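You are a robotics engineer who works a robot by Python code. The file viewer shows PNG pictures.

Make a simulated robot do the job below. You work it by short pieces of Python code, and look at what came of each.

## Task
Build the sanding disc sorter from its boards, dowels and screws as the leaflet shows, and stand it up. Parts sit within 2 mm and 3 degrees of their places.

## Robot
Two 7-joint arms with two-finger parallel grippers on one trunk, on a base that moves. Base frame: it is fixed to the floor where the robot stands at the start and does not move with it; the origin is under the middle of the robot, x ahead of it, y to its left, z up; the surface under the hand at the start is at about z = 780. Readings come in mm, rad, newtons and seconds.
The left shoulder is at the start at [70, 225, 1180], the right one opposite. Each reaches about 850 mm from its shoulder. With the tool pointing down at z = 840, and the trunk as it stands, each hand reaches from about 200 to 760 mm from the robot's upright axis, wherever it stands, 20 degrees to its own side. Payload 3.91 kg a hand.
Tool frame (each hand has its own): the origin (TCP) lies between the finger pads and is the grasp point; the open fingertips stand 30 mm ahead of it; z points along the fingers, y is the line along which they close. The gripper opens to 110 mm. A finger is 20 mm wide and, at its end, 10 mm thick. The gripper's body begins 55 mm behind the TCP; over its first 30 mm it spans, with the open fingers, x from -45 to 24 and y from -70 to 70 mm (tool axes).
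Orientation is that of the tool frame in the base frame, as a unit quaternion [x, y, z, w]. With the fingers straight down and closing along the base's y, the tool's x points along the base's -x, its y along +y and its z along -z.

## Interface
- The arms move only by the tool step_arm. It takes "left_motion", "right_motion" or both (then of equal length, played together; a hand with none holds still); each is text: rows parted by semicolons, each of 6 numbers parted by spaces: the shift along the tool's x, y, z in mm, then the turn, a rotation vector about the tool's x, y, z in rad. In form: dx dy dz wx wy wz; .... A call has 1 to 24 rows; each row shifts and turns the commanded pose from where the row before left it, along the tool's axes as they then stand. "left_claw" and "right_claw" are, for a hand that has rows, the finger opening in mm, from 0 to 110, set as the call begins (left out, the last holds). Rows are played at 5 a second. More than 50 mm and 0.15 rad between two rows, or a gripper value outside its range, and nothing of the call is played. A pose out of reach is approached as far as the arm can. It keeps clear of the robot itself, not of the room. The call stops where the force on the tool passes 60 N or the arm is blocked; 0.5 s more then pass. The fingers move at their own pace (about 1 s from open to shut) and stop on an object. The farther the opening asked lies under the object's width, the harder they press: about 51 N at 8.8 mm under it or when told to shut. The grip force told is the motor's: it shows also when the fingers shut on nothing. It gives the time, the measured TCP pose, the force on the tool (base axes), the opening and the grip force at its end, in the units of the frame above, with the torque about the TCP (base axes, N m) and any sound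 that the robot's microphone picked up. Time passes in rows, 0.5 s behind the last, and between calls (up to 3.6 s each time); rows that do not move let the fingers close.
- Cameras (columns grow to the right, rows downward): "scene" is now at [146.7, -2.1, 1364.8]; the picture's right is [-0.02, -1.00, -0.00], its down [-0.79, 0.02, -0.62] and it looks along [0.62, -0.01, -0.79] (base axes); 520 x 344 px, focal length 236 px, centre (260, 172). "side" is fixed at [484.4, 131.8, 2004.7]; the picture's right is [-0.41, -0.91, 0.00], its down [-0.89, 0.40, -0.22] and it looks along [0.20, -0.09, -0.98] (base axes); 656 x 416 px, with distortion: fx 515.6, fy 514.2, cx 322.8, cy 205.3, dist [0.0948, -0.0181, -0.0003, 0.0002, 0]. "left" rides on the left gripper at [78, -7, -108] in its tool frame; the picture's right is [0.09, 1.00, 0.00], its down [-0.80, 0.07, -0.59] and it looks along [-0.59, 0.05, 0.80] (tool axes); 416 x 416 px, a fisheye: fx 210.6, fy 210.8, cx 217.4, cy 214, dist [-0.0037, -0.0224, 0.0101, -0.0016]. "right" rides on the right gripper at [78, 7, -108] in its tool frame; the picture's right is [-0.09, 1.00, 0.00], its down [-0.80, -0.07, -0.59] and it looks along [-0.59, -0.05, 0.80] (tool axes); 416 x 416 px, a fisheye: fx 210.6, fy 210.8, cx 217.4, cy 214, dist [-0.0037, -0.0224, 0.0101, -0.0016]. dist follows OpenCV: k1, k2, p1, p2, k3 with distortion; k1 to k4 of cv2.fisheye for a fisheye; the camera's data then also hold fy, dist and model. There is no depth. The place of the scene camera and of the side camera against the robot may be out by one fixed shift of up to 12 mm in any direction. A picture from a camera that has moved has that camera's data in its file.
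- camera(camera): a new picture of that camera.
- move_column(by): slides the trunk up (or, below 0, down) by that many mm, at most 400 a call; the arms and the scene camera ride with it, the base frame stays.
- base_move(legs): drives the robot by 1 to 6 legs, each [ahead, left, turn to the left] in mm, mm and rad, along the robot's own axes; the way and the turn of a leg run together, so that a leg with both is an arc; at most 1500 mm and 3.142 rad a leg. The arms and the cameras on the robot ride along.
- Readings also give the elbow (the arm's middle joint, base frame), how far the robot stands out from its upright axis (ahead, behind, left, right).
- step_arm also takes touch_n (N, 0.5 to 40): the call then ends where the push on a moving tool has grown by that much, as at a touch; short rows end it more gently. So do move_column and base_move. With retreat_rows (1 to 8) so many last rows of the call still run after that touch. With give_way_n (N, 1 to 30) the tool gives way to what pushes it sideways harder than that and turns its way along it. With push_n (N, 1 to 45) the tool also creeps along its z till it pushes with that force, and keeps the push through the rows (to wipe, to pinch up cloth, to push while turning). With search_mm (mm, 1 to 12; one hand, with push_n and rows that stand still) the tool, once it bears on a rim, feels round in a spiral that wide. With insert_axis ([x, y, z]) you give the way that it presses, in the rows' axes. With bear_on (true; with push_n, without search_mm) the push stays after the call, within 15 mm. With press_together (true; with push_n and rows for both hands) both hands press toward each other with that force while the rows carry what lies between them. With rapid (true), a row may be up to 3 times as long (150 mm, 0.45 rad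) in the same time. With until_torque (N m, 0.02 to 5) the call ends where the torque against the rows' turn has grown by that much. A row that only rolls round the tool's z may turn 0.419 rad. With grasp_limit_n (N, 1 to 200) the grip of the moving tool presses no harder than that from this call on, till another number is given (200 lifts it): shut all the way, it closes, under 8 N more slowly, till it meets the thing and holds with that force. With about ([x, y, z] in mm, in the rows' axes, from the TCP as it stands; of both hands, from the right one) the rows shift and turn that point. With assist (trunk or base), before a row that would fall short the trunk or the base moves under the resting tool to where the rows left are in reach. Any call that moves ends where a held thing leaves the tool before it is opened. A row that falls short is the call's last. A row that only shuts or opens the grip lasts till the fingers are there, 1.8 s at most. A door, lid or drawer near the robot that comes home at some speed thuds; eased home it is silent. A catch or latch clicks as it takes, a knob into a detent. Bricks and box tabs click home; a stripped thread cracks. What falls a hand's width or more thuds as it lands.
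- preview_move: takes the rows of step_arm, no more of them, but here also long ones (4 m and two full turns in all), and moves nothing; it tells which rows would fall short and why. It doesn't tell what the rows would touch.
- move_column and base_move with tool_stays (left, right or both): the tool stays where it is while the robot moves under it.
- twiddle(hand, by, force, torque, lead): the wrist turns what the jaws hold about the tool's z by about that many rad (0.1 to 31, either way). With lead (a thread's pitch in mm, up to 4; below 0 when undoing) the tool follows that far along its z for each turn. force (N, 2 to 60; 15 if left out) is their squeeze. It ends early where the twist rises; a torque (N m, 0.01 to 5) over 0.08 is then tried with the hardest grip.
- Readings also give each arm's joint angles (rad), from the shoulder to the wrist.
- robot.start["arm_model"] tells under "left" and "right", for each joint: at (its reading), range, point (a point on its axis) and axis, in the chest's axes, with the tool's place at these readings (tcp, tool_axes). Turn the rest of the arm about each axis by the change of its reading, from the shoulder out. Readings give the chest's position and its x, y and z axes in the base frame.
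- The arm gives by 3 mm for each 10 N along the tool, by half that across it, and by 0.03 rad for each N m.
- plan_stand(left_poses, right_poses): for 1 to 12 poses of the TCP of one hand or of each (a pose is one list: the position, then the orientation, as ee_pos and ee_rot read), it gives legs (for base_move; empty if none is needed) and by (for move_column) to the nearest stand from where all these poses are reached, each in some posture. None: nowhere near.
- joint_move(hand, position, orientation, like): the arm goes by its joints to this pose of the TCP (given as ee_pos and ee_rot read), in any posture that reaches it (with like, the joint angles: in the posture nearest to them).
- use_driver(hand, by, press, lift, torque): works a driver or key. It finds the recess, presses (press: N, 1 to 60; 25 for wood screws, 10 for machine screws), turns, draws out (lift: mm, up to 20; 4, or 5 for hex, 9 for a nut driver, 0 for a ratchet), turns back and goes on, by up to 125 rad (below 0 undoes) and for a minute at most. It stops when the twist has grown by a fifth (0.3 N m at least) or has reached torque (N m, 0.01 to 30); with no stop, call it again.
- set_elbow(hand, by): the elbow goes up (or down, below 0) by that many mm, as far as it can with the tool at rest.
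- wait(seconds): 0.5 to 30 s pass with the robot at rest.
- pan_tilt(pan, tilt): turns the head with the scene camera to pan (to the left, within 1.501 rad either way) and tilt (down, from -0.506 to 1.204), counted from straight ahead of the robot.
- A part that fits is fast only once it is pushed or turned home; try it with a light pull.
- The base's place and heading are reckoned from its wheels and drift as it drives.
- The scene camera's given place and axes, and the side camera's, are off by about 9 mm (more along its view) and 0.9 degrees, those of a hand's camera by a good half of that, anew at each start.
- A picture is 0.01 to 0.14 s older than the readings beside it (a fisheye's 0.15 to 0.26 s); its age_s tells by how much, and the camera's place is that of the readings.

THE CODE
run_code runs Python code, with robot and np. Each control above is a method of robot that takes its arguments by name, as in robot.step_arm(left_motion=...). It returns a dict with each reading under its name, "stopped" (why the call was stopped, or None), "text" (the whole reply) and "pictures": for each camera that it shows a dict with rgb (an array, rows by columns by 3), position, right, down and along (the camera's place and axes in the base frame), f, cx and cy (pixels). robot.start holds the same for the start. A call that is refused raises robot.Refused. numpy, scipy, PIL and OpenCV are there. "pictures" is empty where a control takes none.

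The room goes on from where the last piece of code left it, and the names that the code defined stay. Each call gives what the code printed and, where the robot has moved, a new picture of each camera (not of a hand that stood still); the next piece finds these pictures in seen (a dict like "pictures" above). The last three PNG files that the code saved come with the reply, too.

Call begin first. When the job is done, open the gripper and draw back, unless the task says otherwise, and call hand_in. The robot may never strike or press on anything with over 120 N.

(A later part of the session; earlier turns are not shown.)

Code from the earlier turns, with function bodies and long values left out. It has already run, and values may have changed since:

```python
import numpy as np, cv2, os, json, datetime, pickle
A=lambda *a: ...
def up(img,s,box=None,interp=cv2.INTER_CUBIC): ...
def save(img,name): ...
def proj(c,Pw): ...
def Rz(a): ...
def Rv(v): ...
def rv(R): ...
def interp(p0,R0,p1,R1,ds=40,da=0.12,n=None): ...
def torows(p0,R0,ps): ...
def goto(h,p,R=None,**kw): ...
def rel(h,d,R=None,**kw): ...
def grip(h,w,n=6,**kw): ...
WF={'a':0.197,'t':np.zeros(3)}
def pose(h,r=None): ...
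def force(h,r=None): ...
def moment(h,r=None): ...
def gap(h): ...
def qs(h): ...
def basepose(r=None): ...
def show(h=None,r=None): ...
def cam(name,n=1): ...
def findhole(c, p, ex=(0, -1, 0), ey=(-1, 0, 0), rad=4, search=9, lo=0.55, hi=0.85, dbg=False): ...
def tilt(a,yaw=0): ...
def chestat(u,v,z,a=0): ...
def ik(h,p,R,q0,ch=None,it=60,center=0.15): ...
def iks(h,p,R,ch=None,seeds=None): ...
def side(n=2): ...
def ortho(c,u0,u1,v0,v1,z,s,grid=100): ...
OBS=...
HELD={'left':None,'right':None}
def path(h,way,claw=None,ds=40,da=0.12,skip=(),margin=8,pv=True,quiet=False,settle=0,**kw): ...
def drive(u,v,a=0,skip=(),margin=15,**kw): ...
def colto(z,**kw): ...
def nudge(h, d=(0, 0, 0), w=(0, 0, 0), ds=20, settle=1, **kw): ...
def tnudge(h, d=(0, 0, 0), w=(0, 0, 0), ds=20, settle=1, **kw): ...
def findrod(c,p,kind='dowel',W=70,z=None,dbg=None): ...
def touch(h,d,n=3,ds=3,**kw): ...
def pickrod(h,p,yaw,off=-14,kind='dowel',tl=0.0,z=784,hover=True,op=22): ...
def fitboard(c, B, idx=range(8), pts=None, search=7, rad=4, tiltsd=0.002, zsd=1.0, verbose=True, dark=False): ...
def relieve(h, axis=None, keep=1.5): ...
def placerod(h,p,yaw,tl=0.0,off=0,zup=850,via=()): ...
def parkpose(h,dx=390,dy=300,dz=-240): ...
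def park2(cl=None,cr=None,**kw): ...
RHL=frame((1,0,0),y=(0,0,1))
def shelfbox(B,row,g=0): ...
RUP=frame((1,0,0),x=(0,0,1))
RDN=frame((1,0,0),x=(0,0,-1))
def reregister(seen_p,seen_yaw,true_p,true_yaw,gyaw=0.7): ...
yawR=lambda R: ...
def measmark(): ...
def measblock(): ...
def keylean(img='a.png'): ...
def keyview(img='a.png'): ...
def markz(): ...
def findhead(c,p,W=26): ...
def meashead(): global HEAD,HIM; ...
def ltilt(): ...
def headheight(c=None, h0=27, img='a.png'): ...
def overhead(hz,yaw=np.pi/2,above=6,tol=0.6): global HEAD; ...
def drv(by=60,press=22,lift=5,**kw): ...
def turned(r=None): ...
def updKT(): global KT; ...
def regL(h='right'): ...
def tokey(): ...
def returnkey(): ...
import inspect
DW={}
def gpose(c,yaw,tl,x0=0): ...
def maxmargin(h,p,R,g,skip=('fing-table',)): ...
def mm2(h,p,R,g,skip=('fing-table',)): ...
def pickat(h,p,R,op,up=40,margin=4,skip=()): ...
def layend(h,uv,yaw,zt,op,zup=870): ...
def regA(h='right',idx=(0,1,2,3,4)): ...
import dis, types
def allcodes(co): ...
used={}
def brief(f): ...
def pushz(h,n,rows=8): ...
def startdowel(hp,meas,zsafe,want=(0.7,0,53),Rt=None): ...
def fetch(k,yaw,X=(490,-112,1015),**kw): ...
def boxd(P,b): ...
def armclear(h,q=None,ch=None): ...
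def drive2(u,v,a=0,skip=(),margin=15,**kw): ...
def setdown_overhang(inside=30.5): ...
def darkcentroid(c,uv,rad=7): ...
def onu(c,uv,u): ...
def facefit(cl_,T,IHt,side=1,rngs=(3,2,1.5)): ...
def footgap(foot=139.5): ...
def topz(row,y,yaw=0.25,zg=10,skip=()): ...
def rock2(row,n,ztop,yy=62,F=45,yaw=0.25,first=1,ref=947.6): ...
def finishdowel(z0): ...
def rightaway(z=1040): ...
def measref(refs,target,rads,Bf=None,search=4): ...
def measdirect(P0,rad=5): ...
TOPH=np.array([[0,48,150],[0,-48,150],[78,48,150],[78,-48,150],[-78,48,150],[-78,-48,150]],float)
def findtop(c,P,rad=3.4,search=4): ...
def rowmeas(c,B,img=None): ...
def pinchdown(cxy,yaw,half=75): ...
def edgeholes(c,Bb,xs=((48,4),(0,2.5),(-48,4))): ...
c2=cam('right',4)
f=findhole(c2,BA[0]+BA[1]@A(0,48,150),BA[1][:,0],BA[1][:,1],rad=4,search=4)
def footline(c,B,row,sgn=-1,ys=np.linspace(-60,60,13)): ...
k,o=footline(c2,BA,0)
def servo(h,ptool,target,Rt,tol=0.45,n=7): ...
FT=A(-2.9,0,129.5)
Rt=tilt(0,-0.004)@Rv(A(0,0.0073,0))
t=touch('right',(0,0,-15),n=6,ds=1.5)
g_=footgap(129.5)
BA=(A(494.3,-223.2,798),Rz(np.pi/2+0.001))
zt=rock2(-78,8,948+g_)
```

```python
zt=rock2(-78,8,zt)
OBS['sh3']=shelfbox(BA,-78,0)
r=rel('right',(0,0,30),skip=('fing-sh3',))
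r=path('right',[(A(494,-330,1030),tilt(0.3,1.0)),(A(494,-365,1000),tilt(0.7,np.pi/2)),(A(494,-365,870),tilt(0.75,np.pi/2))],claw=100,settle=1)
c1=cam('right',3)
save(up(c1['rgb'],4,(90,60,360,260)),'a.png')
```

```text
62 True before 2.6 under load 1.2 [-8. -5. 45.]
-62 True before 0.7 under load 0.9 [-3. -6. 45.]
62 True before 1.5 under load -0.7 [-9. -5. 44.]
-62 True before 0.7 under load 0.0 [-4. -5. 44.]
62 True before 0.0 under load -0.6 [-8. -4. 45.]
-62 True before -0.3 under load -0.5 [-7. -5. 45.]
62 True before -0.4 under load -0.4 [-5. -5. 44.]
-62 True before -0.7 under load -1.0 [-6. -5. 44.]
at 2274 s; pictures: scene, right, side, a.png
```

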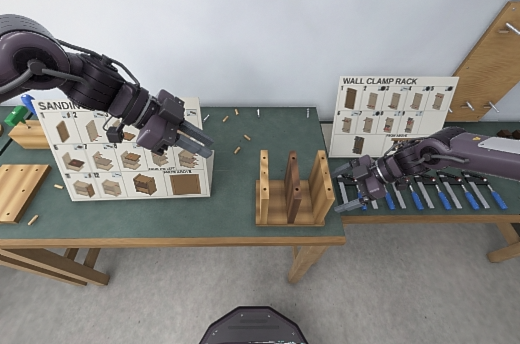

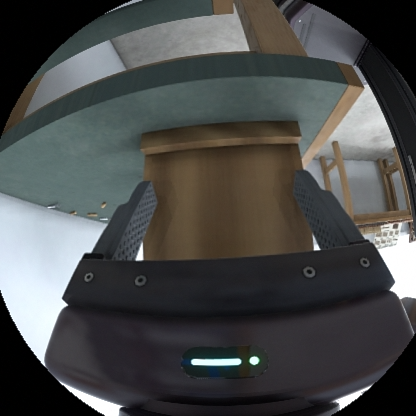

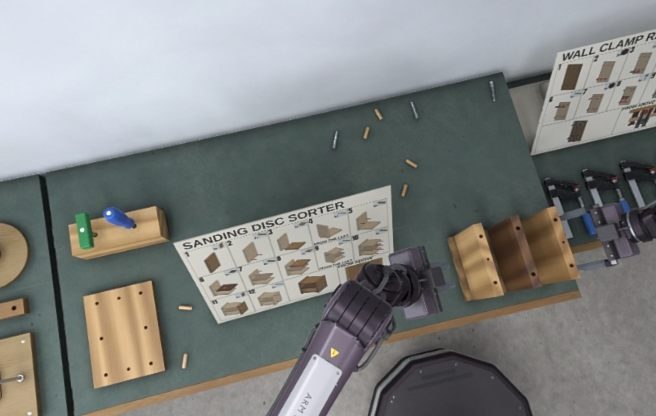

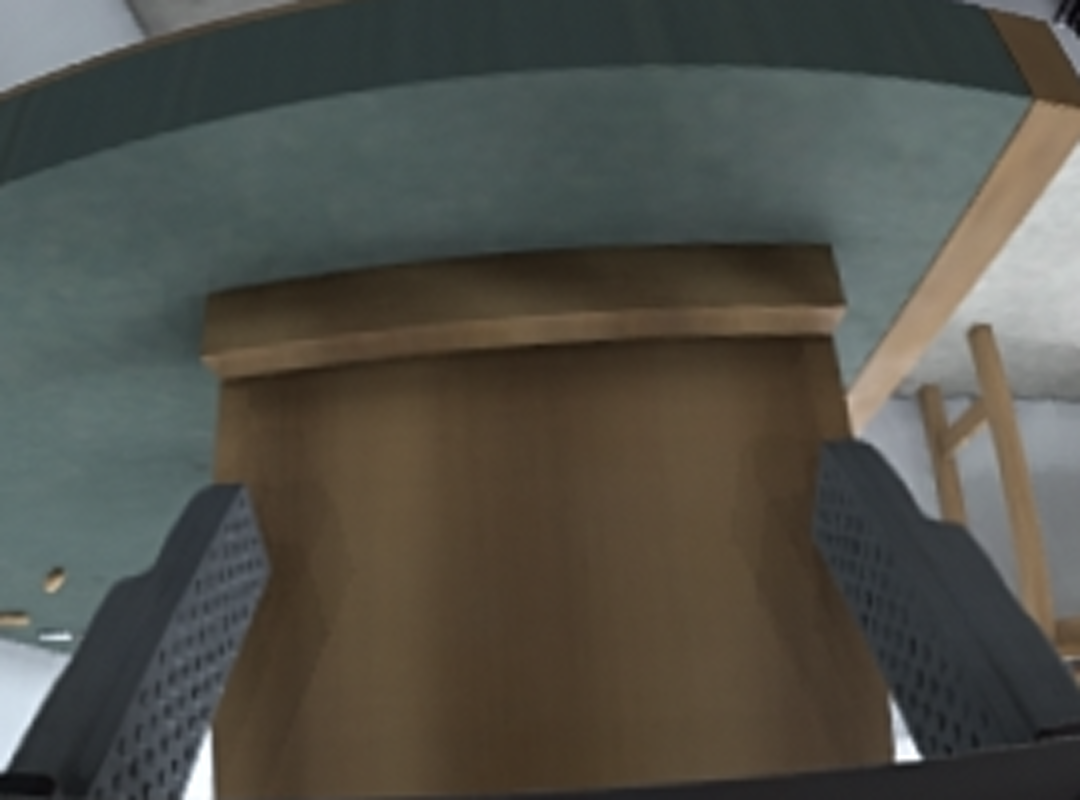

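```python
r=path('right',[(A(494,-365,1000),tilt(0.7,np.pi/2)),(A(440,-370,1080),tilt(0.3,1.0))],claw=22)
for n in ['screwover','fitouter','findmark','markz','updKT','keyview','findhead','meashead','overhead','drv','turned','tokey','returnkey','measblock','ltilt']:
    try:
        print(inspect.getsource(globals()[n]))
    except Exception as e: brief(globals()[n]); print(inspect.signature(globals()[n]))
for n in ['TIP','SAX','GTOP','RG','GHOLE','HEAD','BAt','KT','OBS_green','BO']: print(n,globals()[n])
```

```text
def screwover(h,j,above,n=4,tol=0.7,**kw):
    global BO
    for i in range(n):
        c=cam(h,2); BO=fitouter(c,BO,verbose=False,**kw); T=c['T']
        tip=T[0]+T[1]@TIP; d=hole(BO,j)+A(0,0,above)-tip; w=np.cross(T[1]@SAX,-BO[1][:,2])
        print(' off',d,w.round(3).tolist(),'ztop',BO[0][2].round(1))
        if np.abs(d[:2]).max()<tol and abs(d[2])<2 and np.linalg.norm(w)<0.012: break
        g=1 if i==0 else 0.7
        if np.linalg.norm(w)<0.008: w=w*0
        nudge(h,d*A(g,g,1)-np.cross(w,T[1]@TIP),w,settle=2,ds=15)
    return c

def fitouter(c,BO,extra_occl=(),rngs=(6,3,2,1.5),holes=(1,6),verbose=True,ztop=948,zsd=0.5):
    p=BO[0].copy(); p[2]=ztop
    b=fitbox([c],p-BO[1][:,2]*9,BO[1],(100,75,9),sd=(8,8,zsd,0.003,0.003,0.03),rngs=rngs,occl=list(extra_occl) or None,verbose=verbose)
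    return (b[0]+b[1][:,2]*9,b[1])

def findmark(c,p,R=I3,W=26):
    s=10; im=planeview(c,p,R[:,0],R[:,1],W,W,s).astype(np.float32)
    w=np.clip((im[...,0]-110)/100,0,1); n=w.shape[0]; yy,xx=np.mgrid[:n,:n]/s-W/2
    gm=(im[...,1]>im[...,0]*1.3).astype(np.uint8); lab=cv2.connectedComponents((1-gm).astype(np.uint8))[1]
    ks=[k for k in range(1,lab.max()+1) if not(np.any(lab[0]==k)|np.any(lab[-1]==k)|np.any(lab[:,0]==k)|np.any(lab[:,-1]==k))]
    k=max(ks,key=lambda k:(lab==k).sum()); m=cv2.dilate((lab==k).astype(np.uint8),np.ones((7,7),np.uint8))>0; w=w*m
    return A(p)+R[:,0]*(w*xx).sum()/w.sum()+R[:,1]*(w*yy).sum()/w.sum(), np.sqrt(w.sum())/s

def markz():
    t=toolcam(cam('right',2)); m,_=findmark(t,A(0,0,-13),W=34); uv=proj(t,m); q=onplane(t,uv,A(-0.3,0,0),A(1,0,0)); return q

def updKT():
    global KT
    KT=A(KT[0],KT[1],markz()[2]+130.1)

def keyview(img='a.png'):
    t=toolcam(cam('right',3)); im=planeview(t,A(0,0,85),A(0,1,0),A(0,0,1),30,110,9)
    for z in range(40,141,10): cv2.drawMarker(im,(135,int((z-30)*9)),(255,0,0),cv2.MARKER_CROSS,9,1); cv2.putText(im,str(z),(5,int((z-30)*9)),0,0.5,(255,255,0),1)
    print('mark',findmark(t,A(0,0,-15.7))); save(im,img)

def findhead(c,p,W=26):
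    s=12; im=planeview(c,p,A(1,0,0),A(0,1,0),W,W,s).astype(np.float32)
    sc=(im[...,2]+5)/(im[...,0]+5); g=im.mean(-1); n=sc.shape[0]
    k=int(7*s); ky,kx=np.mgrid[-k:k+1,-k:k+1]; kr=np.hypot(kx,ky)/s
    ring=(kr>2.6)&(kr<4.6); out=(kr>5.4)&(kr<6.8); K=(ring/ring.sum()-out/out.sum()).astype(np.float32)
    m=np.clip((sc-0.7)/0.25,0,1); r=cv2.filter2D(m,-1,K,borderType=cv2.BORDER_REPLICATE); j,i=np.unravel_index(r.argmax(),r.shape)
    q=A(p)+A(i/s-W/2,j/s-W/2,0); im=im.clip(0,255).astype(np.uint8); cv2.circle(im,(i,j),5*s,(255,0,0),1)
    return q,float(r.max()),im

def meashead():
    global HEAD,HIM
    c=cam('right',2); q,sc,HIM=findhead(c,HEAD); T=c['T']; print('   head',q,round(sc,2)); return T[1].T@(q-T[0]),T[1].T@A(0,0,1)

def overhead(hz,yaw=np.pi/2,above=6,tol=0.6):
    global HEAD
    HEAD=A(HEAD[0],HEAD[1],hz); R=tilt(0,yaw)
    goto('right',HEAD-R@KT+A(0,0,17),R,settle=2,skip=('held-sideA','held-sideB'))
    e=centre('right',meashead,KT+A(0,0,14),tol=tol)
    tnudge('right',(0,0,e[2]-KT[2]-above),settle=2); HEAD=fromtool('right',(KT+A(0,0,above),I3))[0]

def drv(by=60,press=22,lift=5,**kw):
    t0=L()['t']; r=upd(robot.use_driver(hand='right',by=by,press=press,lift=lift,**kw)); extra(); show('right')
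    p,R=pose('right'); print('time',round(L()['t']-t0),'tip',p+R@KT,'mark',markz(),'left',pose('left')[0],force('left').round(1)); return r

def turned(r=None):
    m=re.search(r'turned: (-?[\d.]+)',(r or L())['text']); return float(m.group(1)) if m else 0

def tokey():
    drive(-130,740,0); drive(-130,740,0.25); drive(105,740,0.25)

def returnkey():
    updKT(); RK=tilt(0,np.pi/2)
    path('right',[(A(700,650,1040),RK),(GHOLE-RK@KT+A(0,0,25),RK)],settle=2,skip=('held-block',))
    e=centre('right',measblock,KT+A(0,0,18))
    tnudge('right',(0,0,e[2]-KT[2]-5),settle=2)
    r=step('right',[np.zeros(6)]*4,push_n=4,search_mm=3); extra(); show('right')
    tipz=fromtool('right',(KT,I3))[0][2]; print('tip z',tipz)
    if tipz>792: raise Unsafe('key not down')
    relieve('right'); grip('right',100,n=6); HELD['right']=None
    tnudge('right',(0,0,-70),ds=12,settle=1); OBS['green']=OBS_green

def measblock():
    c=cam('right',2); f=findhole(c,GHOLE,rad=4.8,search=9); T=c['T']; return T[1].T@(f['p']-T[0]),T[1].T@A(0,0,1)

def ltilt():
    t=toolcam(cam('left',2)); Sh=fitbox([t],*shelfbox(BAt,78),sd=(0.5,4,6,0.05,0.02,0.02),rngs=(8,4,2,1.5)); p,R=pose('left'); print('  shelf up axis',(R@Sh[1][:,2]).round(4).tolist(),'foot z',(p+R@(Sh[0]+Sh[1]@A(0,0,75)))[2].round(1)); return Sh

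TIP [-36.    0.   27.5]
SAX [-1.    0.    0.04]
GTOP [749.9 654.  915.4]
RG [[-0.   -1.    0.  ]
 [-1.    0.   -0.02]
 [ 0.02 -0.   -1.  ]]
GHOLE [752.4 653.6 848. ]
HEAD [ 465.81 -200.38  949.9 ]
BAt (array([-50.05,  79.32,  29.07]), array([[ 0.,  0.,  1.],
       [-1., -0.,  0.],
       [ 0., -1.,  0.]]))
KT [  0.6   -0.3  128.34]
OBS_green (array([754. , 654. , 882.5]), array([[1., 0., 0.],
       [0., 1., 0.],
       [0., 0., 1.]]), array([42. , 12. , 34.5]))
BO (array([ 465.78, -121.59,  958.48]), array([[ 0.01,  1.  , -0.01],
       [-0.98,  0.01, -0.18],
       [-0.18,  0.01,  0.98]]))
at 2277 s; pictures: scene, right, side
```

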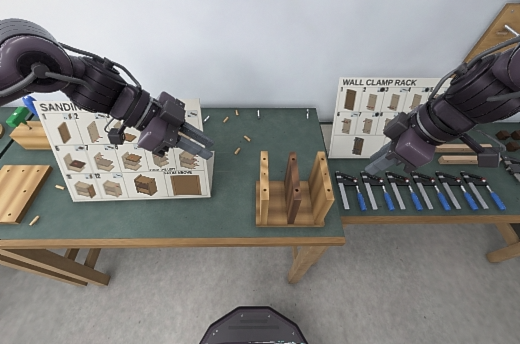

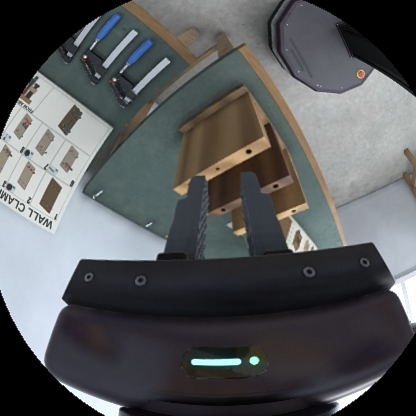

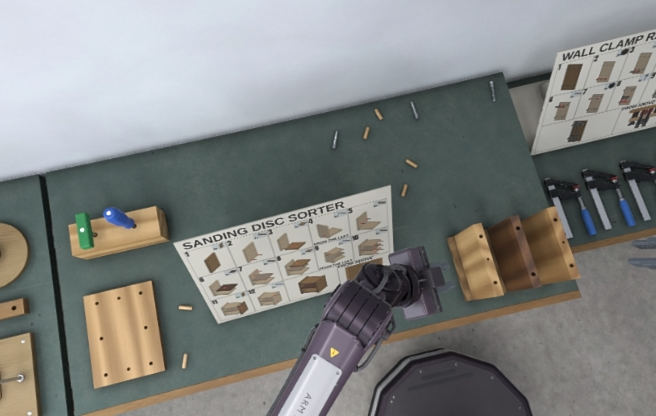

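```python
c=side(4)
save(ortho(c,680,960,-380,130,784,2.6),'a.png')
SC={}
for k,p in dict(S2=(871,77),S3=(902,-134),S4=(905,-336)).items():
    f_=findrod(c,A(p[0],p[1],784),kind='screw',W=90); f_.pop('im',None); SC[k]=f_; print(k,f_['p'].round(1),f_['d'].round(2),round(f_['len'],1))
def rodpose(p,yaw,tl,off):
    R=tilt(tl,yaw); tip=A(p)-tilt(0,yaw)[:,0]*off; tip[2]=780+10*abs(np.sin(tl)); return tip-R[:,2]*30,R
plan={'j':(DW['j']['p'],2.59,0,0),'i':(DW['i']['p'],0.76,0,0),'h':(DW['h']['p'],-0.52,0,0),'g':(DW['g']['p'],0.25,0.35,0),
 'S2':(SC['S2']['p'],-0.41,0,-11),'S3':(SC['S3']['p'],0.05,0.35,0),'S4':(SC['S4']['p'],-0.15,0.35,0)}
for k,(p,yaw,tl,off) in plan.items():
    P,R=rodpose(p,yaw,tl,off); print(k,mm2('right',P,R,22))
    for b in ((220,100,0),(260,0,0),(260,250,0),(260,250,-0.3)):
        ch=chestat(b[0],b[1],1280,b[2]); q,e,m=ik('right',P,R,A(1.7,0.4,-2.1,1.3,-1.1,0.2,min(2.9,2.6-yaw)),ch)
        print('   ',b,round(e,1),round(m,2),armclear('right',q,ch),q[[3,6]].round(2))
```

```text
S2 [870.7  77.2 784. ] [-0.92  0.39  0.  ] 46.4
S3 [ 901.6 -133.3  784. ] [-1.   -0.06  0.  ] 47.8
S4 [ 905.1 -335.6  784. ] [-0.99  0.15  0.  ] 53.4
j (11.4, 'body-leafback')
    (220, 100, 0) 0.0 0.35 (35, 'leaf', [548.0, -256.0, 1201.0]) [ 1.38 -0.16]
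    (260, 0, 0) 0.0 0.34 (35, 'leaf', [610.0, -295.0, 1198.0]) [1.42 0.1 ]
    (260, 250, 0) 0.0 0.4 (36, 'leaf', [507.0, -207.0, 1212.0]) [ 1.55 -0.45]
    (260, 250, -0.3) 0.0 0.35 (34, 'leaf', [480.0, -174.0, 1201.0]) [ 1.23 -0.54]
i (30, '')
    (220, 100, 0) 0.0 0.35 (94, 'leaf', [558.0, -235.0, 1200.0]) [1.07 1.46]
    (260, 0, 0) 0.0 0.33 (96, 'leaf', [610.0, -294.0, 1196.0]) [1.18 1.71]
    (260, 250, 0) 0.0 0.39 (93, 'leaf', [535.0, -183.0, 1210.0]) [1.23 1.22]
    (260, 250, -0.3) 0.0 0.34 (78, 'leaf', [512.0, -126.0, 1195.0]) [0.77 1.07]
h (20.5, 'body-wall')
    (220, 100, 0) 23.8 0.0 (27, 'leaf', [566.0, -59.0, 1181.0]) [0.27 3.  ]
    (260, 0, 0) 21.9 0.0 (33, 'leaf', [575.0, -98.0, 1162.0]) [0.08 3.  ]
    (260, 250, 0) 0.0 0.27 (21, 'wall', [607.0, -34.0, 1178.0]) [0.44 2.28]
    (260, 250, -0.3) 69.6 0.0 (9, 'leaf', [536.0, 35.0, 1162.0]) [0.06 2.69]
g (15.6, 'body-wall')
    (220, 100, 0) 0.0 0.54 (58, 'wall', [568.0, -162.0, 1172.0]) [0.57 1.69]
    (260, 0, 0) 0.0 0.52 (58, 'wall', [606.0, -239.0, 1163.0]) [0.74 1.84]
    (260, 250, 0) 0.0 0.69 (58, 'wall', [565.0, -135.0, 1185.0]) [0.92 1.6 ]
    (260, 250, -0.3) 0.1 0.11 (18, 'leaf', [537.0, -21.0, 1168.0]) [0.23 1.99]
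S2 (30, '')
    (220, 100, 0) 39.1 0.0 (16, 'leaf', [555.0, -22.0, 1183.0]) [0.26 3.  ]
    (260, 0, 0) 132.2 0.0 (30, 'leaf', [575.0, -98.0, 1161.0]) [0.09 3.  ]
    (260, 250, 0) 0.0 0.25 (29, 'wall', [609.0, -10.0, 1174.0]) [0.55 2.33]
    (260, 250, -0.3) 64.5 0.0 (9, 'leaf', [533.0, 63.0, 1164.0]) [0.08 2.67]
S3 (30, '')
    (220, 100, 0) 0.0 0.64 (71, 'wall', [553.0, -224.0, 1175.0]) [0.74 1.81]
    (260, 0, 0) 0.0 0.59 (71, 'wall', [593.0, -311.0, 1163.0]) [0.97 1.99]
    (260, 250, 0) 0.0 0.71 (71, 'wall', [547.0, -162.0, 1188.0]) [0.88 1.68]
    (260, 250, -0.3) 0.1 0.05 (57, 'leaf', [530.0, -53.0, 1165.0]) [0.2  2.15]
S4 (8.1, 'body-nleafback')
    (220, 100, 0) 0.0 0.23 (51, 'nleaf', [551.0, -228.0, 1174.0]) [0.27 1.95]
    (260, 0, 0) 0.0 0.65 (51, 'nleaf', [556.0, -396.0, 1181.0]) [0.95 1.93]
    (260, 250, 0) 27.4 0.0 (69, 'nleaf', [554.0, -118.0, 1139.0]) [0.03 2.44]
    (260, 250, -0.3) 99.7 0.0 (116, 'wall', [505.0, -142.0, 1202.0]) [0.41 2.31]
at 2277 s; pictures: a.png
```

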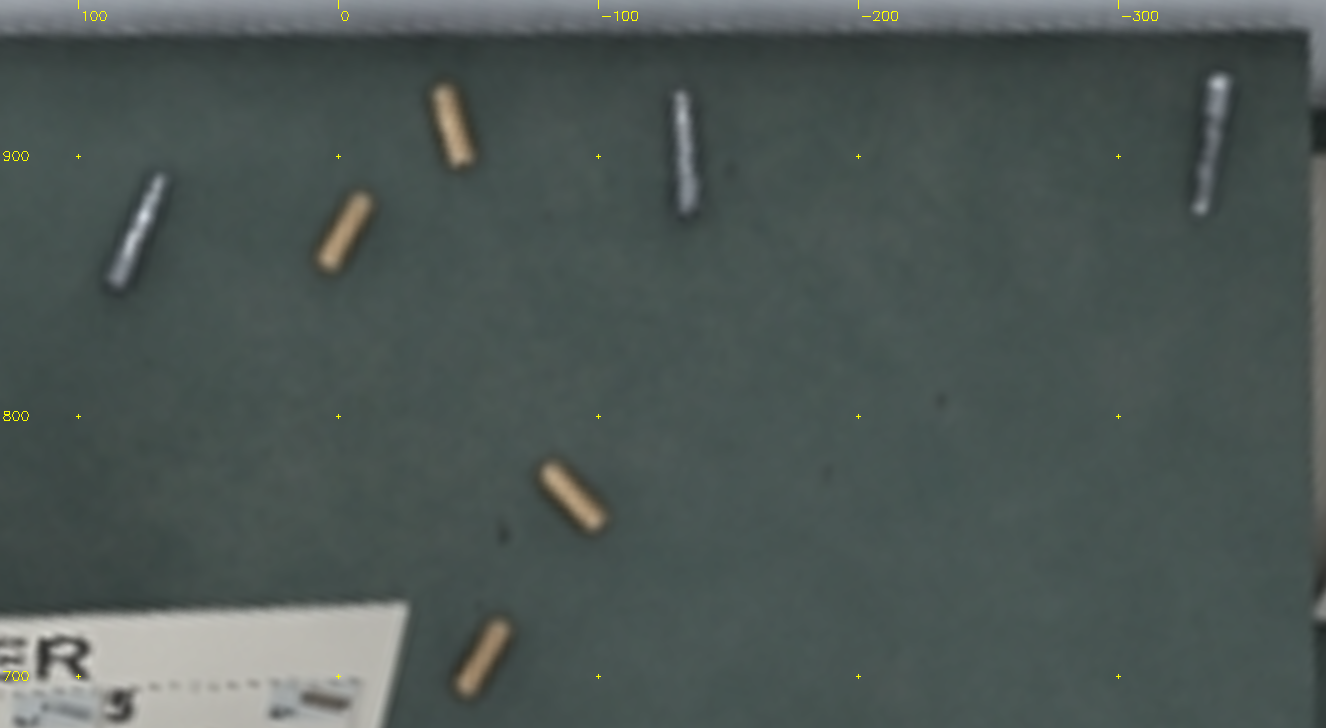

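```python
def yawpath(h,p,y0,y1,tl0=0,tl1=0):
    n=max(1,int(np.ceil(abs(y1-y0)/1.2))); p0=pose(h)[0]
    return [(p0+(A(p)-p0)*(i+1)/n,tilt(tl0+(tl1-tl0)*(i+1)/n,y0+(y1-y0)*(i+1)/n)) for i in range(n)]
CURY={'right':1.0}
def toback(b,yaw,tl,p):
    bb=basepose()
    path('right',yawpath('right',A(bb[0]+490,bb[1]-(b[1]+100),1040),CURY['right'],1.0),claw=22); CURY['right']=1.0
    if abs(bb[1]-b[1])>20: drive2(bb[0],b[1],0)
    drive2(b[0],b[1],0)
    path('right',yawpath('right',A(p[0]-15*(tl>0),p[1],960),1.0,yaw,0,tl)); CURY['right']=yaw
    print('arms',armclear('left'),armclear('right'))
def tofront(dest,dyaw,tl):
    b=basepose(); p=pose('right')[0]
    path('right',[(A(p[0],p[1],960),pose('right')[1])],margin=5)
    path('right',yawpath('right',A(b[0]+490,-100,1040),CURY['right'],dyaw,tl,tl)); CURY['right']=dyaw
    drive2(-40,b[1],0); 
    if dest[1]+200-b[1]>40: drive2(-40,dest[1]+200,0)
    print('gap',gap('right'))
    placerod('right',A(dest[0],dest[1],784),dyaw,tl=tl,zup=880)
    path('right',[(pose('right')[0]+A(-20,0,100),tilt(0,dyaw))])
p,R=parkpose('left',dx=260,dy=380,dz=-170); r=goto('left',p,R,claw=22)
r=colto(1285)
r=drive(-40,200,0)
toback((260,200),2.59,0,DW['j']['p'])
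f_=pickrod('right',DW['j']['p'],2.59,off=0)
print(armclear('right'))
tofront((435,330),0.3,0)
show()
```

```text
Traceback (most recent call last):
  File "code178", line 21, in <module>
    p,R=parkpose('left',dx=260,dy=380,dz=-170); r=goto('left',p,R,claw=22)
                                                  ~~~~^^^^^^^^^^^^^^^^^^^^
TypeError: 'dict' object is not callable
at 2277 s; pictures: none, as the robot has not moved
```

```python
import gc
PICKS=plan
print([o for o in gc.get_objects() if isinstance(o,types.FunctionType) and o.__name__=='plan'])
print(used.get('plan'))
for n in used.get('plan'): brief(globals()[n])
brief(interp); brief(torows); brief(nrows) if 'nrows' in globals() else None
# other helpers that may have been clobbered
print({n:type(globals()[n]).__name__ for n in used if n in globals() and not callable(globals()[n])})
```

```text
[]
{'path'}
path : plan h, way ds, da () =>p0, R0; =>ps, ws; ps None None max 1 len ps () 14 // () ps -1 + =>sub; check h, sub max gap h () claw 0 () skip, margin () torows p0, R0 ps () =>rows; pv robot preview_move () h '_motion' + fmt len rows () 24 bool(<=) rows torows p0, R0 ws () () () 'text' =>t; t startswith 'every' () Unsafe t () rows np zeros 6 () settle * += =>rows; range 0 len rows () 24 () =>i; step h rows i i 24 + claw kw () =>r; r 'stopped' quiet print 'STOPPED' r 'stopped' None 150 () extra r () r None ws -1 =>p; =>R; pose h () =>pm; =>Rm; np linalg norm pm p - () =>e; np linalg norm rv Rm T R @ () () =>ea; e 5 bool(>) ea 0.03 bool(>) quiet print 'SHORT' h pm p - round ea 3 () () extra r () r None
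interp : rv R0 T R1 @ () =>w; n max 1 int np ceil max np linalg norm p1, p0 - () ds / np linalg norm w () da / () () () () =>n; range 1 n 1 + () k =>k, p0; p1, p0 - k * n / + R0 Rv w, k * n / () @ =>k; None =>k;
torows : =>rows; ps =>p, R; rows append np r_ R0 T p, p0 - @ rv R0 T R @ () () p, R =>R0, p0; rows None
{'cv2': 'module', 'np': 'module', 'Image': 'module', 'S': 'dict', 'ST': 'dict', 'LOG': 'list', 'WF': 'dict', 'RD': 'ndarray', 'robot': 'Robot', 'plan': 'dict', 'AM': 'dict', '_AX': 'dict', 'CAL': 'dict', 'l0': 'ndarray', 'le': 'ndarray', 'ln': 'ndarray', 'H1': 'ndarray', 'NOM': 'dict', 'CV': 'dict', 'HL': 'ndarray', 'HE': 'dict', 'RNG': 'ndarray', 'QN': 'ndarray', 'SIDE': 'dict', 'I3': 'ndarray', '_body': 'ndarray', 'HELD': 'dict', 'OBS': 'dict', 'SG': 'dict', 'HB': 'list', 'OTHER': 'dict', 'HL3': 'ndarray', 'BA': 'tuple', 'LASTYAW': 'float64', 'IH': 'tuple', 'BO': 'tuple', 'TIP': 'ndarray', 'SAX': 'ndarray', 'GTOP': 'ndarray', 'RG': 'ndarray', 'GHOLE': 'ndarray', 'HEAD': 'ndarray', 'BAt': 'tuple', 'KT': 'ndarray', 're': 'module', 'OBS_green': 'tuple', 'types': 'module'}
at 2277 s; pictures: none, as the robot has not moved
```

```python
def plan(h,way,ds=40,da=0.12):
    p0,R0=pose(h); cur=(p0,R0); ps=[]; ws=[]
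    for q,Q in way:
        q=cur[0] if q is None else A(q); Q=cur[1] if Q is None else Q
        ps+=interp(cur[0],cur[1],q,Q,ds=ds,da=da); ws.append((q,Q)); cur=(q,Q)
    return p0,R0,ps,ws
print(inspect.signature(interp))
KEEP={n:f for n,f in globals().items() if isinstance(f,types.FunctionType)}
p,R=parkpose('left',dx=260,dy=380,dz=-170); r=goto('left',p,R,claw=22)
r=colto(1285)
r=drive(-40,200,0)
toback((260,200),2.59,0,DW['j']['p'])
f_=pickrod('right',DW['j']['p'],2.59,off=0)
print(armclear('right'))
tofront((435,330),0.3,0)
show()
```

```text
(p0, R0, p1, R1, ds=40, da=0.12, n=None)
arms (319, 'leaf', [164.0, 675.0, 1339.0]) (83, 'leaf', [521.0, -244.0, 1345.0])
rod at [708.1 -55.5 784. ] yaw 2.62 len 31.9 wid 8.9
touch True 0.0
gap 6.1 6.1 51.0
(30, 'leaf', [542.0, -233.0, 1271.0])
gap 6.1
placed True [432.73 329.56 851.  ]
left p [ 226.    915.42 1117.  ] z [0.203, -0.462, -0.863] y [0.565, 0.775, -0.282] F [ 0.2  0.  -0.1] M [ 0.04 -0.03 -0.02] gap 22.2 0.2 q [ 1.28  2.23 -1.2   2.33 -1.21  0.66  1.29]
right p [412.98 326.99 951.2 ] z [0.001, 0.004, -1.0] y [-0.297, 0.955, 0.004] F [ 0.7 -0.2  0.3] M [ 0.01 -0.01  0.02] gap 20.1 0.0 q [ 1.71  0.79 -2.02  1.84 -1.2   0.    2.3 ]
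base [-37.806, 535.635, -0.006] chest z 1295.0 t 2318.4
at 2318 s; pictures: scene, right, left, side
```

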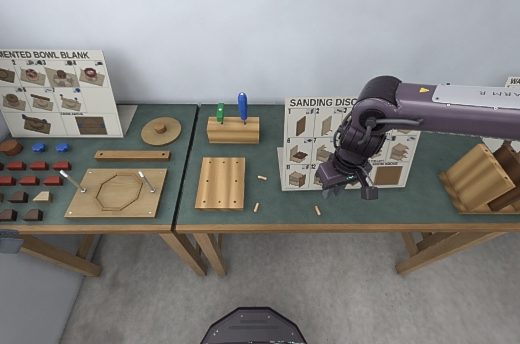

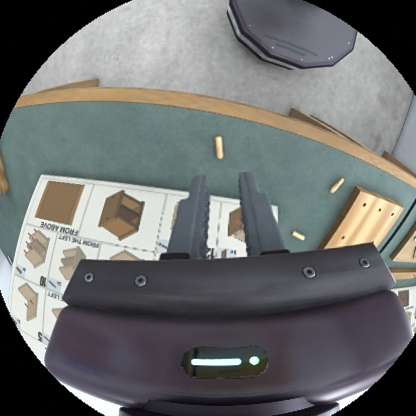

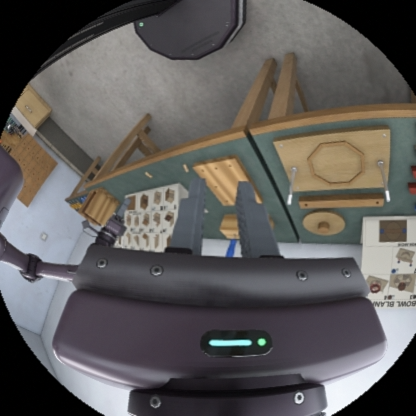

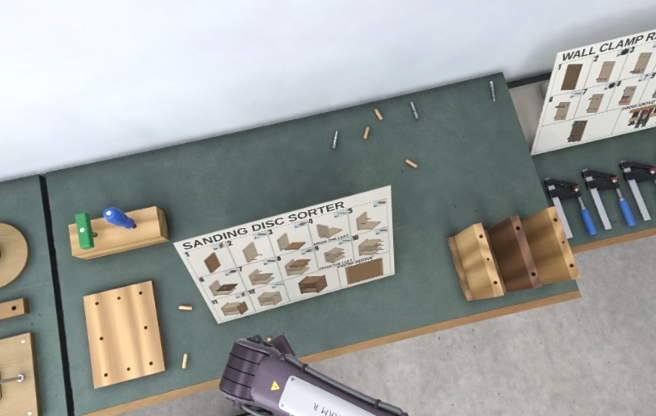

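```python
def ferry(p,b,yaw,tl,dest,dyaw,kind='dowel'):
    toback(b,yaw,tl,p)
    f_=pickrod('right',p,yaw,off=0,tl=tl,kind=kind)
    d=A(p)-f_['p']; d[2]=0; WF['t']=WF['t']+d*0.8; print('drift',d.round(1),armclear('right'))
    assert gap('right')>3
    tofront(dest,dyaw,tl)
ferry(DW['i']['p'],(260,200),0.76,0,(435,285),0.3)
ferry(DW['h']['p'],(300,260),-0.52,0,(435,240),0.3)
show()
```

```text
arms (314, 'leaf', [172.0, 677.0, 1341.0]) (127, 'leaf', [535.0, -235.0, 1329.0])
rod at [766.93 -94.83 784.  ] yaw 0.76 len 31.8 wid 8.9
touch True 0.5
gap 6.1 6.1 50.7
drift [2.3 4.9 0. ] (92, 'leaf', [559.0, -211.0, 1276.0])
gap 6.1
placed True [435.58 284.59 850.1 ]
arms (298, 'leaf', [223.0, 733.0, 1345.0]) (31, 'wall', [621.0, -132.0, 1302.0])
rod at [868.1 -13.9 784. ] yaw -0.54 len 32.1 wid 8.9
touch True 0.1
gap 5.9 5.9 50.8
drift [ 2.8 11.5  0. ] (31, 'wall', [630.0, -105.0, 1247.0])
gap 5.9
placed True [435.33 239.74 852.2 ]
left p [ 217.2   821.64 1116.5 ] z [0.205, -0.461, -0.863] y [0.559, 0.779, -0.284] F [0.5 0.1 0.5] M [0.   0.03 0.  ] gap 22.2 0.1 q [ 1.29  2.23 -1.19  2.33 -1.23  0.67  1.29]
right p [416.42 240.56 949.7 ] z [0.0, 0.0, -1.0] y [-0.295, 0.956, 0.0] F [ 0.1  0.2 -0.1] M [ 0.03 -0.03 -0.02] gap 20.3 0.0 q [ 1.7   0.77 -1.99  1.82 -1.23  0.01  2.31]
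base [-40.113, 437.962, 0.008] chest z 1291.5 t 2387.1
at 2387 s; pictures: scene, right, left, side
```

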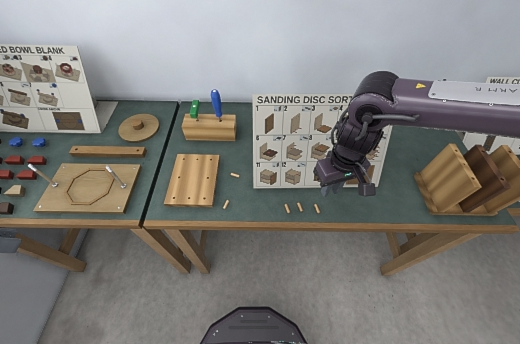

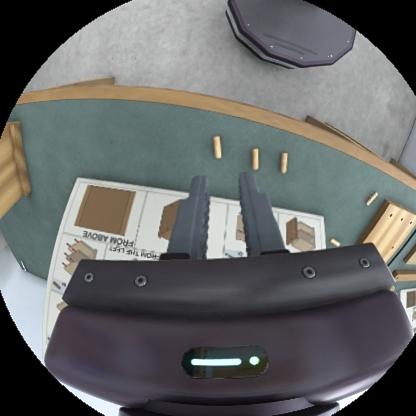

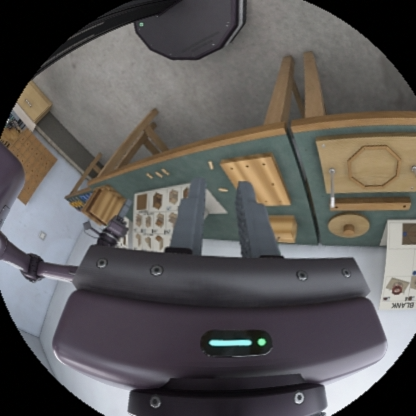

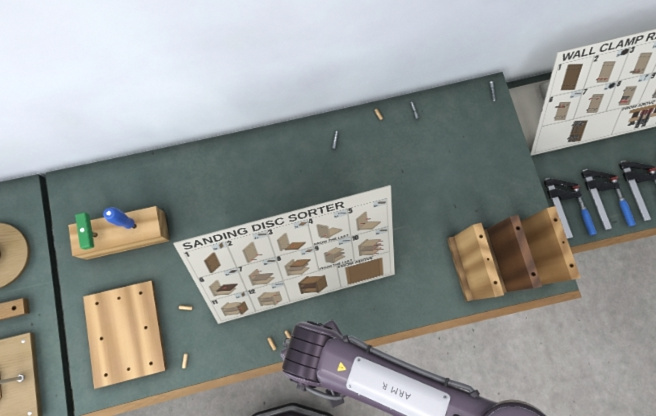

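```python
def regE(h='right',g=0.8,search=16):
    c=cam(h,2); B=fitboard(c,BA,idx=range(6),pts=TOPH,search=search)
    reregister(B[0],yawR(B[1]),BA[0],yawR(BA[1]),g)
def toback(b,yaw,tl,p):
    bb=basepose()
    path('right',yawpath('right',A(bb[0]+490,bb[1]-(b[1]+100),1040),CURY['right'],1.0),claw=22); CURY['right']=1.0
    if abs(bb[1]-b[1])>20: drive2(bb[0],b[1],0)
    goto('right',A(500,-170,1040),tilt(0,1.0)); regE()
    goto('right',A(basepose()[0]+490,-100,1040),tilt(0,1.0))
    drive2(b[0],b[1],0)
    path('right',yawpath('right',A(p[0]-15*(tl>0),p[1],960),1.0,yaw,0,tl)); CURY['right']=yaw
    print('arms',armclear('left'),armclear('right'))
ferry(DW['g']['p'],(260,200),0.25,0.35,(435,195),0.3)
ferry(SC['S3']['p'],(260,150),0.05,0.35,(430,120),0.3,kind='screw')
show()
```

```text
board [ 491.62 -224.43  797.34] yaw 1.5528 normal [0.0007, 0.0035, 1.0] holes [0, 1, 2, 4, 5] px 0.12
frame shift [2.68 1.23 0.  ] 0.0152
arms (315, 'leaf', [170.0, 675.0, 1341.0]) (68, 'wall', [570.0, -206.0, 1298.0])
rod at [911.1  -42.84 784.  ] yaw 0.27 len 34.0 wid 8.6
touch True -0.4
gap 6.0 6.0 50.9
drift [ 0.6 -1.2  0. ] (62, 'wall', [584.0, -181.0, 1240.0])
gap 6.0
placed True [423.68 191.68 851.9 ]
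board [ 493.29 -227.03  797.8 ] yaw 1.5643 normal [0.0016, 0.0045, 1.0] holes [0, 1, 2, 4, 5] px 0.1
frame shift [1.01 3.83 0.  ] 0.006
arms (293, 'leaf', [160.0, 622.0, 1341.0]) (80, 'wall', [557.0, -271.0, 1304.0])
rod at [ 899.22 -131.47  784.  ] yaw 0.05 len 51.8 wid 7.3
touch True 0.4
gap 5.7 5.7 51.0
drift [ 2.4 -1.8  0. ] (72, 'wall', [577.0, -243.0, 1249.0])
gap 5.4
placed True [419.54 116.35 852.  ]
left p [ 217.18  703.74 1116.1 ] z [0.209, -0.462, -0.862] y [0.554, 0.783, -0.285] F [-0.3  0.1 -0.1] M [ 0.    0.   -0.01] gap 22.2 0.1 q [ 1.32  2.22 -1.18  2.33 -1.26  0.67  1.29]
right p [397.72 117.97 951.6 ] z [0.005, 0.004, -1.0] y [-0.29, 0.957, 0.002] F [-0.4 -0.5 -0.8] M [-0.03  0.02 -0.01] gap 20.5 0.1 q [ 1.65  0.85 -1.91  1.9  -1.28 -0.04  2.33]
base [-41.138, 319.74, 0.015] chest z 1286.7 t 2458.2
at 2458 s; pictures: scene, right, left, side
```

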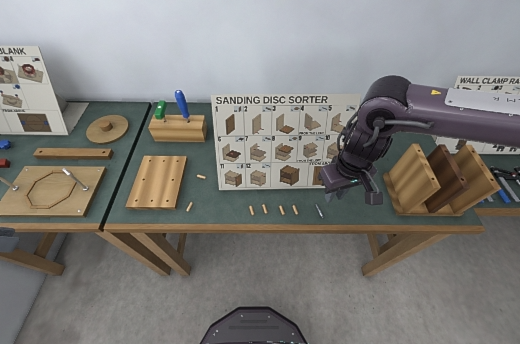

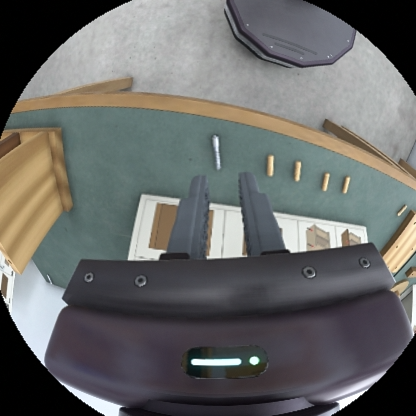

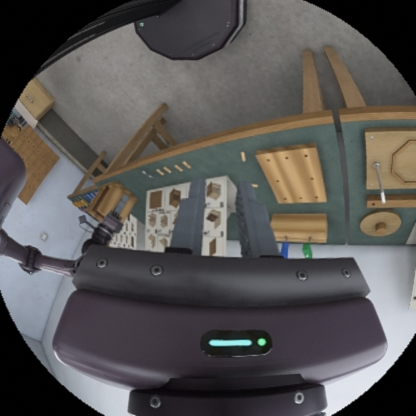

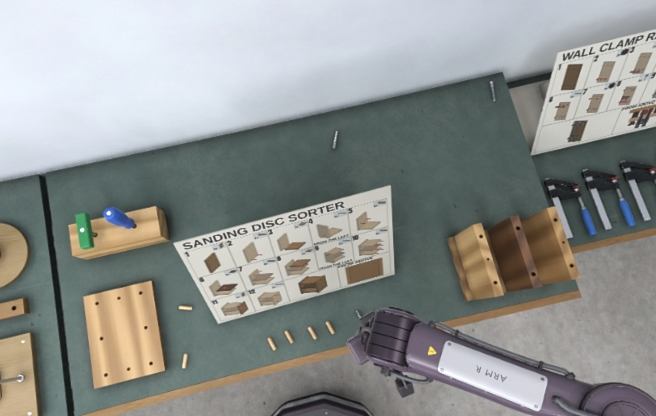

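```python
ferry(SC['S4']['p'],(260,10),-0.15,0.35,(430,60),0.3,kind='screw')
ferry(SC['S2']['p'],(300,260),-0.41,0.0,(430,0),0.3,kind='screw')
show()
```

```text
board [ 494.67 -228.39  797.63] yaw 1.5691 normal [0.0019, 0.0034, 1.0] holes [0, 1, 2, 4, 5] px 0.11
frame shift [-0.37  5.19  0.  ] 0.0021
arms (248, 'leaf', [158.0, 480.0, 1337.0]) (78, 'wall', [544.0, -426.0, 1305.0])
Traceback (most recent call last):
  File "code183", line 1, in <module>
    ferry(SC['S4']['p'],(260,10),-0.15,0.35,(430,60),0.3,kind='screw')
    ~~~~~^^^^^^^^^^^^^^^^^^^^^^^^^^^^^^^^^^^^^^^^^^^^^^^^^^^^^^^^^^^^^
  File "code181", line 3, in ferry
    f_=pickrod('right',p,yaw,off=0,tl=tl,kind=kind)
Unsafe: right too near: {'body-nleaf': 6.8, 'body-nleafback': 7.1}
at 2469 s; pictures: scene, right, left, side
```

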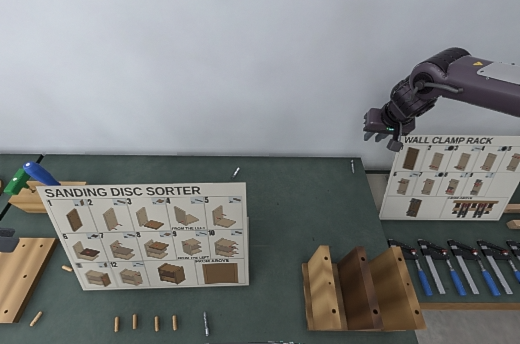

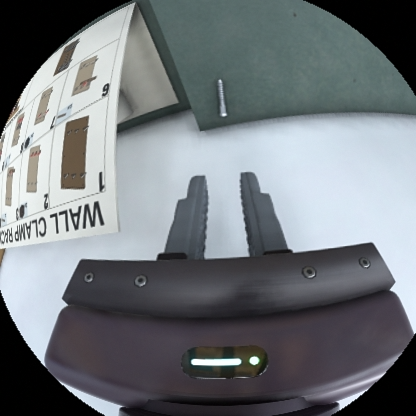

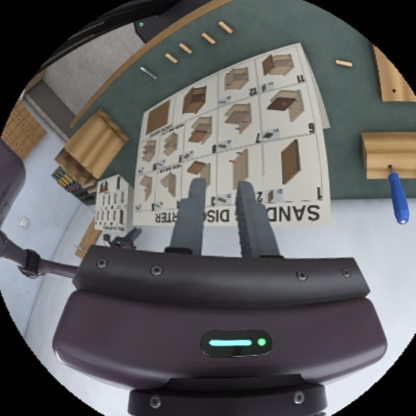

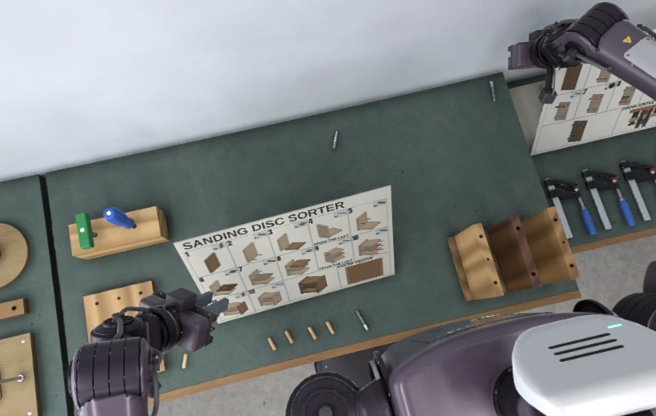

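```python
c=cam('right',2); f_=findrod(c,SC['S4']['p'],kind='screw',W=90); print(f_['p'],f_['d'],f_['len'])
d=SC['S4']['p']-f_['p']; WF['t']=WF['t']+d*0.8
ps_=SC['S4']['p']-d*0.2
P,R=rodpose(ps_+A(1.5,11,0),-0.1,0.35,0); P=P+A(0,0,0.8); print(mm2('right',P,R,42))
r=path('right',[(P+A(0,0,110),R)],claw=42)
pickat('right',P,R,42,up=55,margin=8)
grip('right',0,n=6); print(gap('right'))
nudge('right',(0,5,40)); print(gap('right'))
```

```text
[ 903.93 -334.24  784.  ] [-0.99  0.13  0.  ] 53.82220813470943
(18.7, 'body-nleafback')
err [0.5 2.8 2.1]
touch False [ 0.1  0.4 -0.6] [ 0.5 -0.5  1.3]
[ 0.1  0.4 -0.6] [-0. -1.  2.]
5.4
5.4
at 2480 s; pictures: scene, right, side
```

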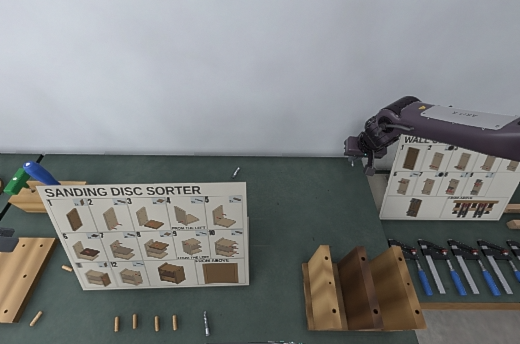

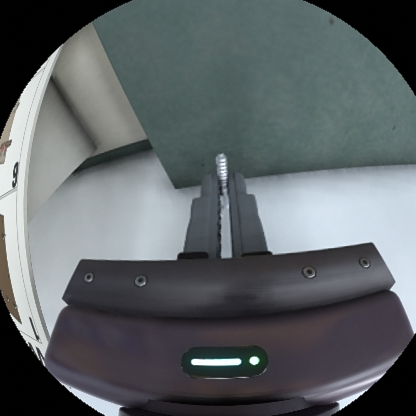

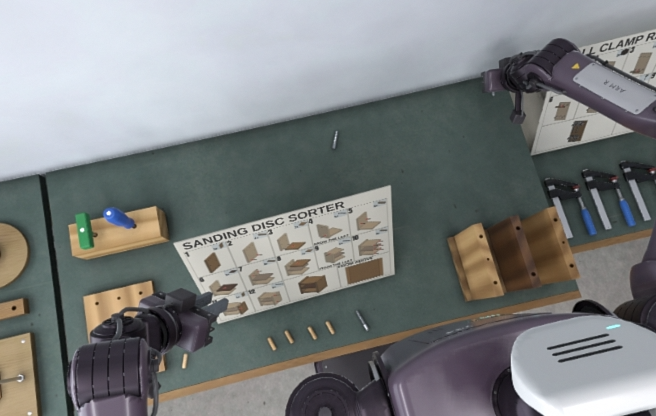

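```python
CURY['right']=-0.1
nudge('right',(-10,30,10))
tofront((430,60),0.3,0.35)
ferry(SC['S2']['p'],(300,260),-0.41,0.0,(430,0),0.3,kind='screw')
show()
```

```text
gap 5.4
placed True [419.59  58.36 851.5 ]
board [ 490.37 -222.51  796.29] yaw 1.57 normal [0.0014, 0.0018, 1.0] holes [0, 1, 2, 4, 5] px 0.11
frame shift [ 3.93 -0.69  0.  ] 0.0015
arms (301, 'leaf', [213.0, 731.0, 1336.0]) (34, 'wall', [644.0, -89.0, 1310.0])
rod at [870.9   76.38 784.  ] yaw -0.4 len 49.3 wid 7.1
touch True 1.2
gap 5.2 5.2 51.1
drift [-0.3  0.8  0. ] (29, 'wall', [652.0, -63.0, 1244.0])
gap 5.2
placed True [431.05  -1.17 850.2 ]
left p [ 223.49  635.99 1116.7 ] z [0.199, -0.465, -0.863] y [0.57, 0.771, -0.284] F [ 0.2 -0.3  0.1] M [-0.    0.01 -0.01] gap 22.2 0.0 q [ 1.33  2.22 -1.19  2.33 -1.27  0.67  1.29]
right p [410.44  -1.89 950.2 ] z [-0.006, -0.002, -1.0] y [-0.295, 0.955, 0.0] F [ 0.3 -0.4 -0.3] M [-0.01 -0.01 -0.02] gap 20.3 0.1 q [ 1.74  0.9  -2.03  1.82 -1.23  0.02  2.16]
base [-41.778, 258.672, -0.009] chest z 1286.8 t 2530.4
at 2530 s; pictures: scene, right, left, side
```

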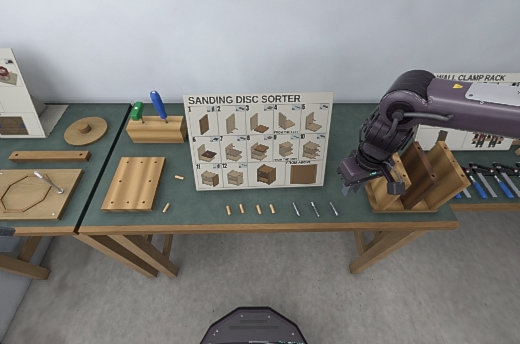

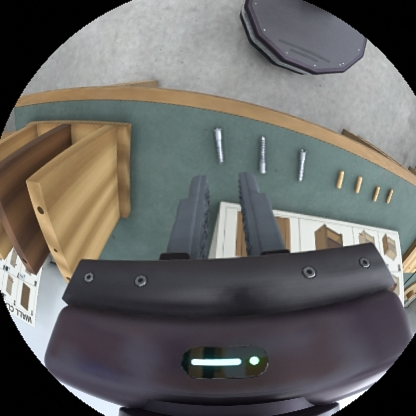

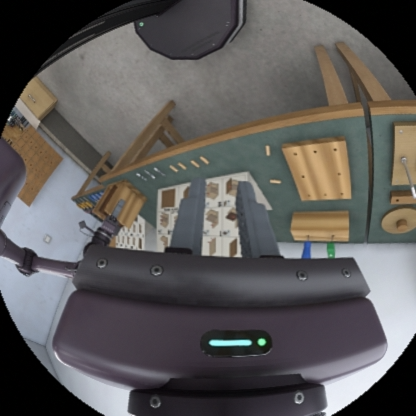

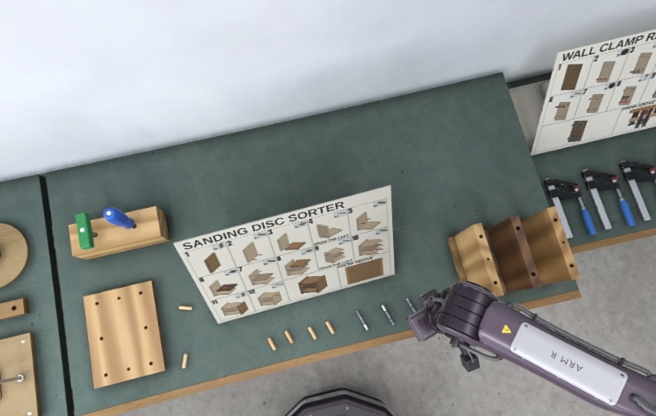

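```python
r=path('right',[(A(400,-20,1040),tilt(0.1,0.7))])
r=drive(-200,-305,0)
park2(22,22)
r=path('left',[(A(300,-190,960),Rv(A(0,-0.8,0))@tilt(0,-np.pi/2)),(A(330,-223,900),Rv(A(-0.8,0,0)*-1)@RHL)][:1],claw=44,settle=1)
print(qs('left').round(2)); print(Rv(A(0.8,0,0))@RHL)
for Rr,name in ((RUP,'RUP'),(RHL,'RHL'),(RDN,'RDN')):
    for p in (A(467,-223,850),A(440,-200,935)):
        print(name,p,[(s[0].round(2).tolist(),s[1]) for s in iks('left',p,Rr)][:2])
```

```text
[ 1.14  0.82 -1.57  2.07 -0.88 -1.12  0.83]
[[ 0.    0.    1.  ]
 [ 0.7  -0.72  0.  ]
 [ 0.72  0.7   0.  ]]
RUP [ 467. -223.  850.] [([0.61, 0.09, -1.48, 0.62, 0.99, -0.24, -2.07], 0.47), ([0.74, 0.11, -1.89, 0.61, 1.01, -0.56, -1.79], 0.46)]
RUP [ 440. -200.  935.] [([0.83, 0.44, -1.81, 1.25, 1.13, -0.64, -2.14], 0.34)]
RHL [ 467. -223.  850.] [([0.62, 0.09, -1.51, 0.62, 1.0, -0.26, -0.47], 0.47), ([0.73, 0.11, -1.86, 0.61, 1.01, -0.53, -0.23], 0.46)]
RHL [ 440. -200.  935.] [([0.34, 0.32, -0.98, 1.33, 0.83, -0.17, -1.05], 0.64), ([0.65, 0.43, -1.51, 1.27, 1.05, -0.46, -0.73], 0.41)]
RDN [ 467. -223.  850.] [([0.7, 0.1, -1.77, 0.61, 1.01, -0.46, 1.27], 0.45), ([0.35, -0.04, -0.65, 0.8, 0.66, 0.27, 0.43], 0.37)]
RDN [ 440. -200.  935.] [([0.22, 0.22, -0.75, 1.35, 0.69, -0.05, 0.36], 0.62), ([0.77, 0.44, -1.71, 1.25, 1.11, -0.58, 0.94], 0.36)]
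at 2541 s; pictures: scene, right, left, side
```

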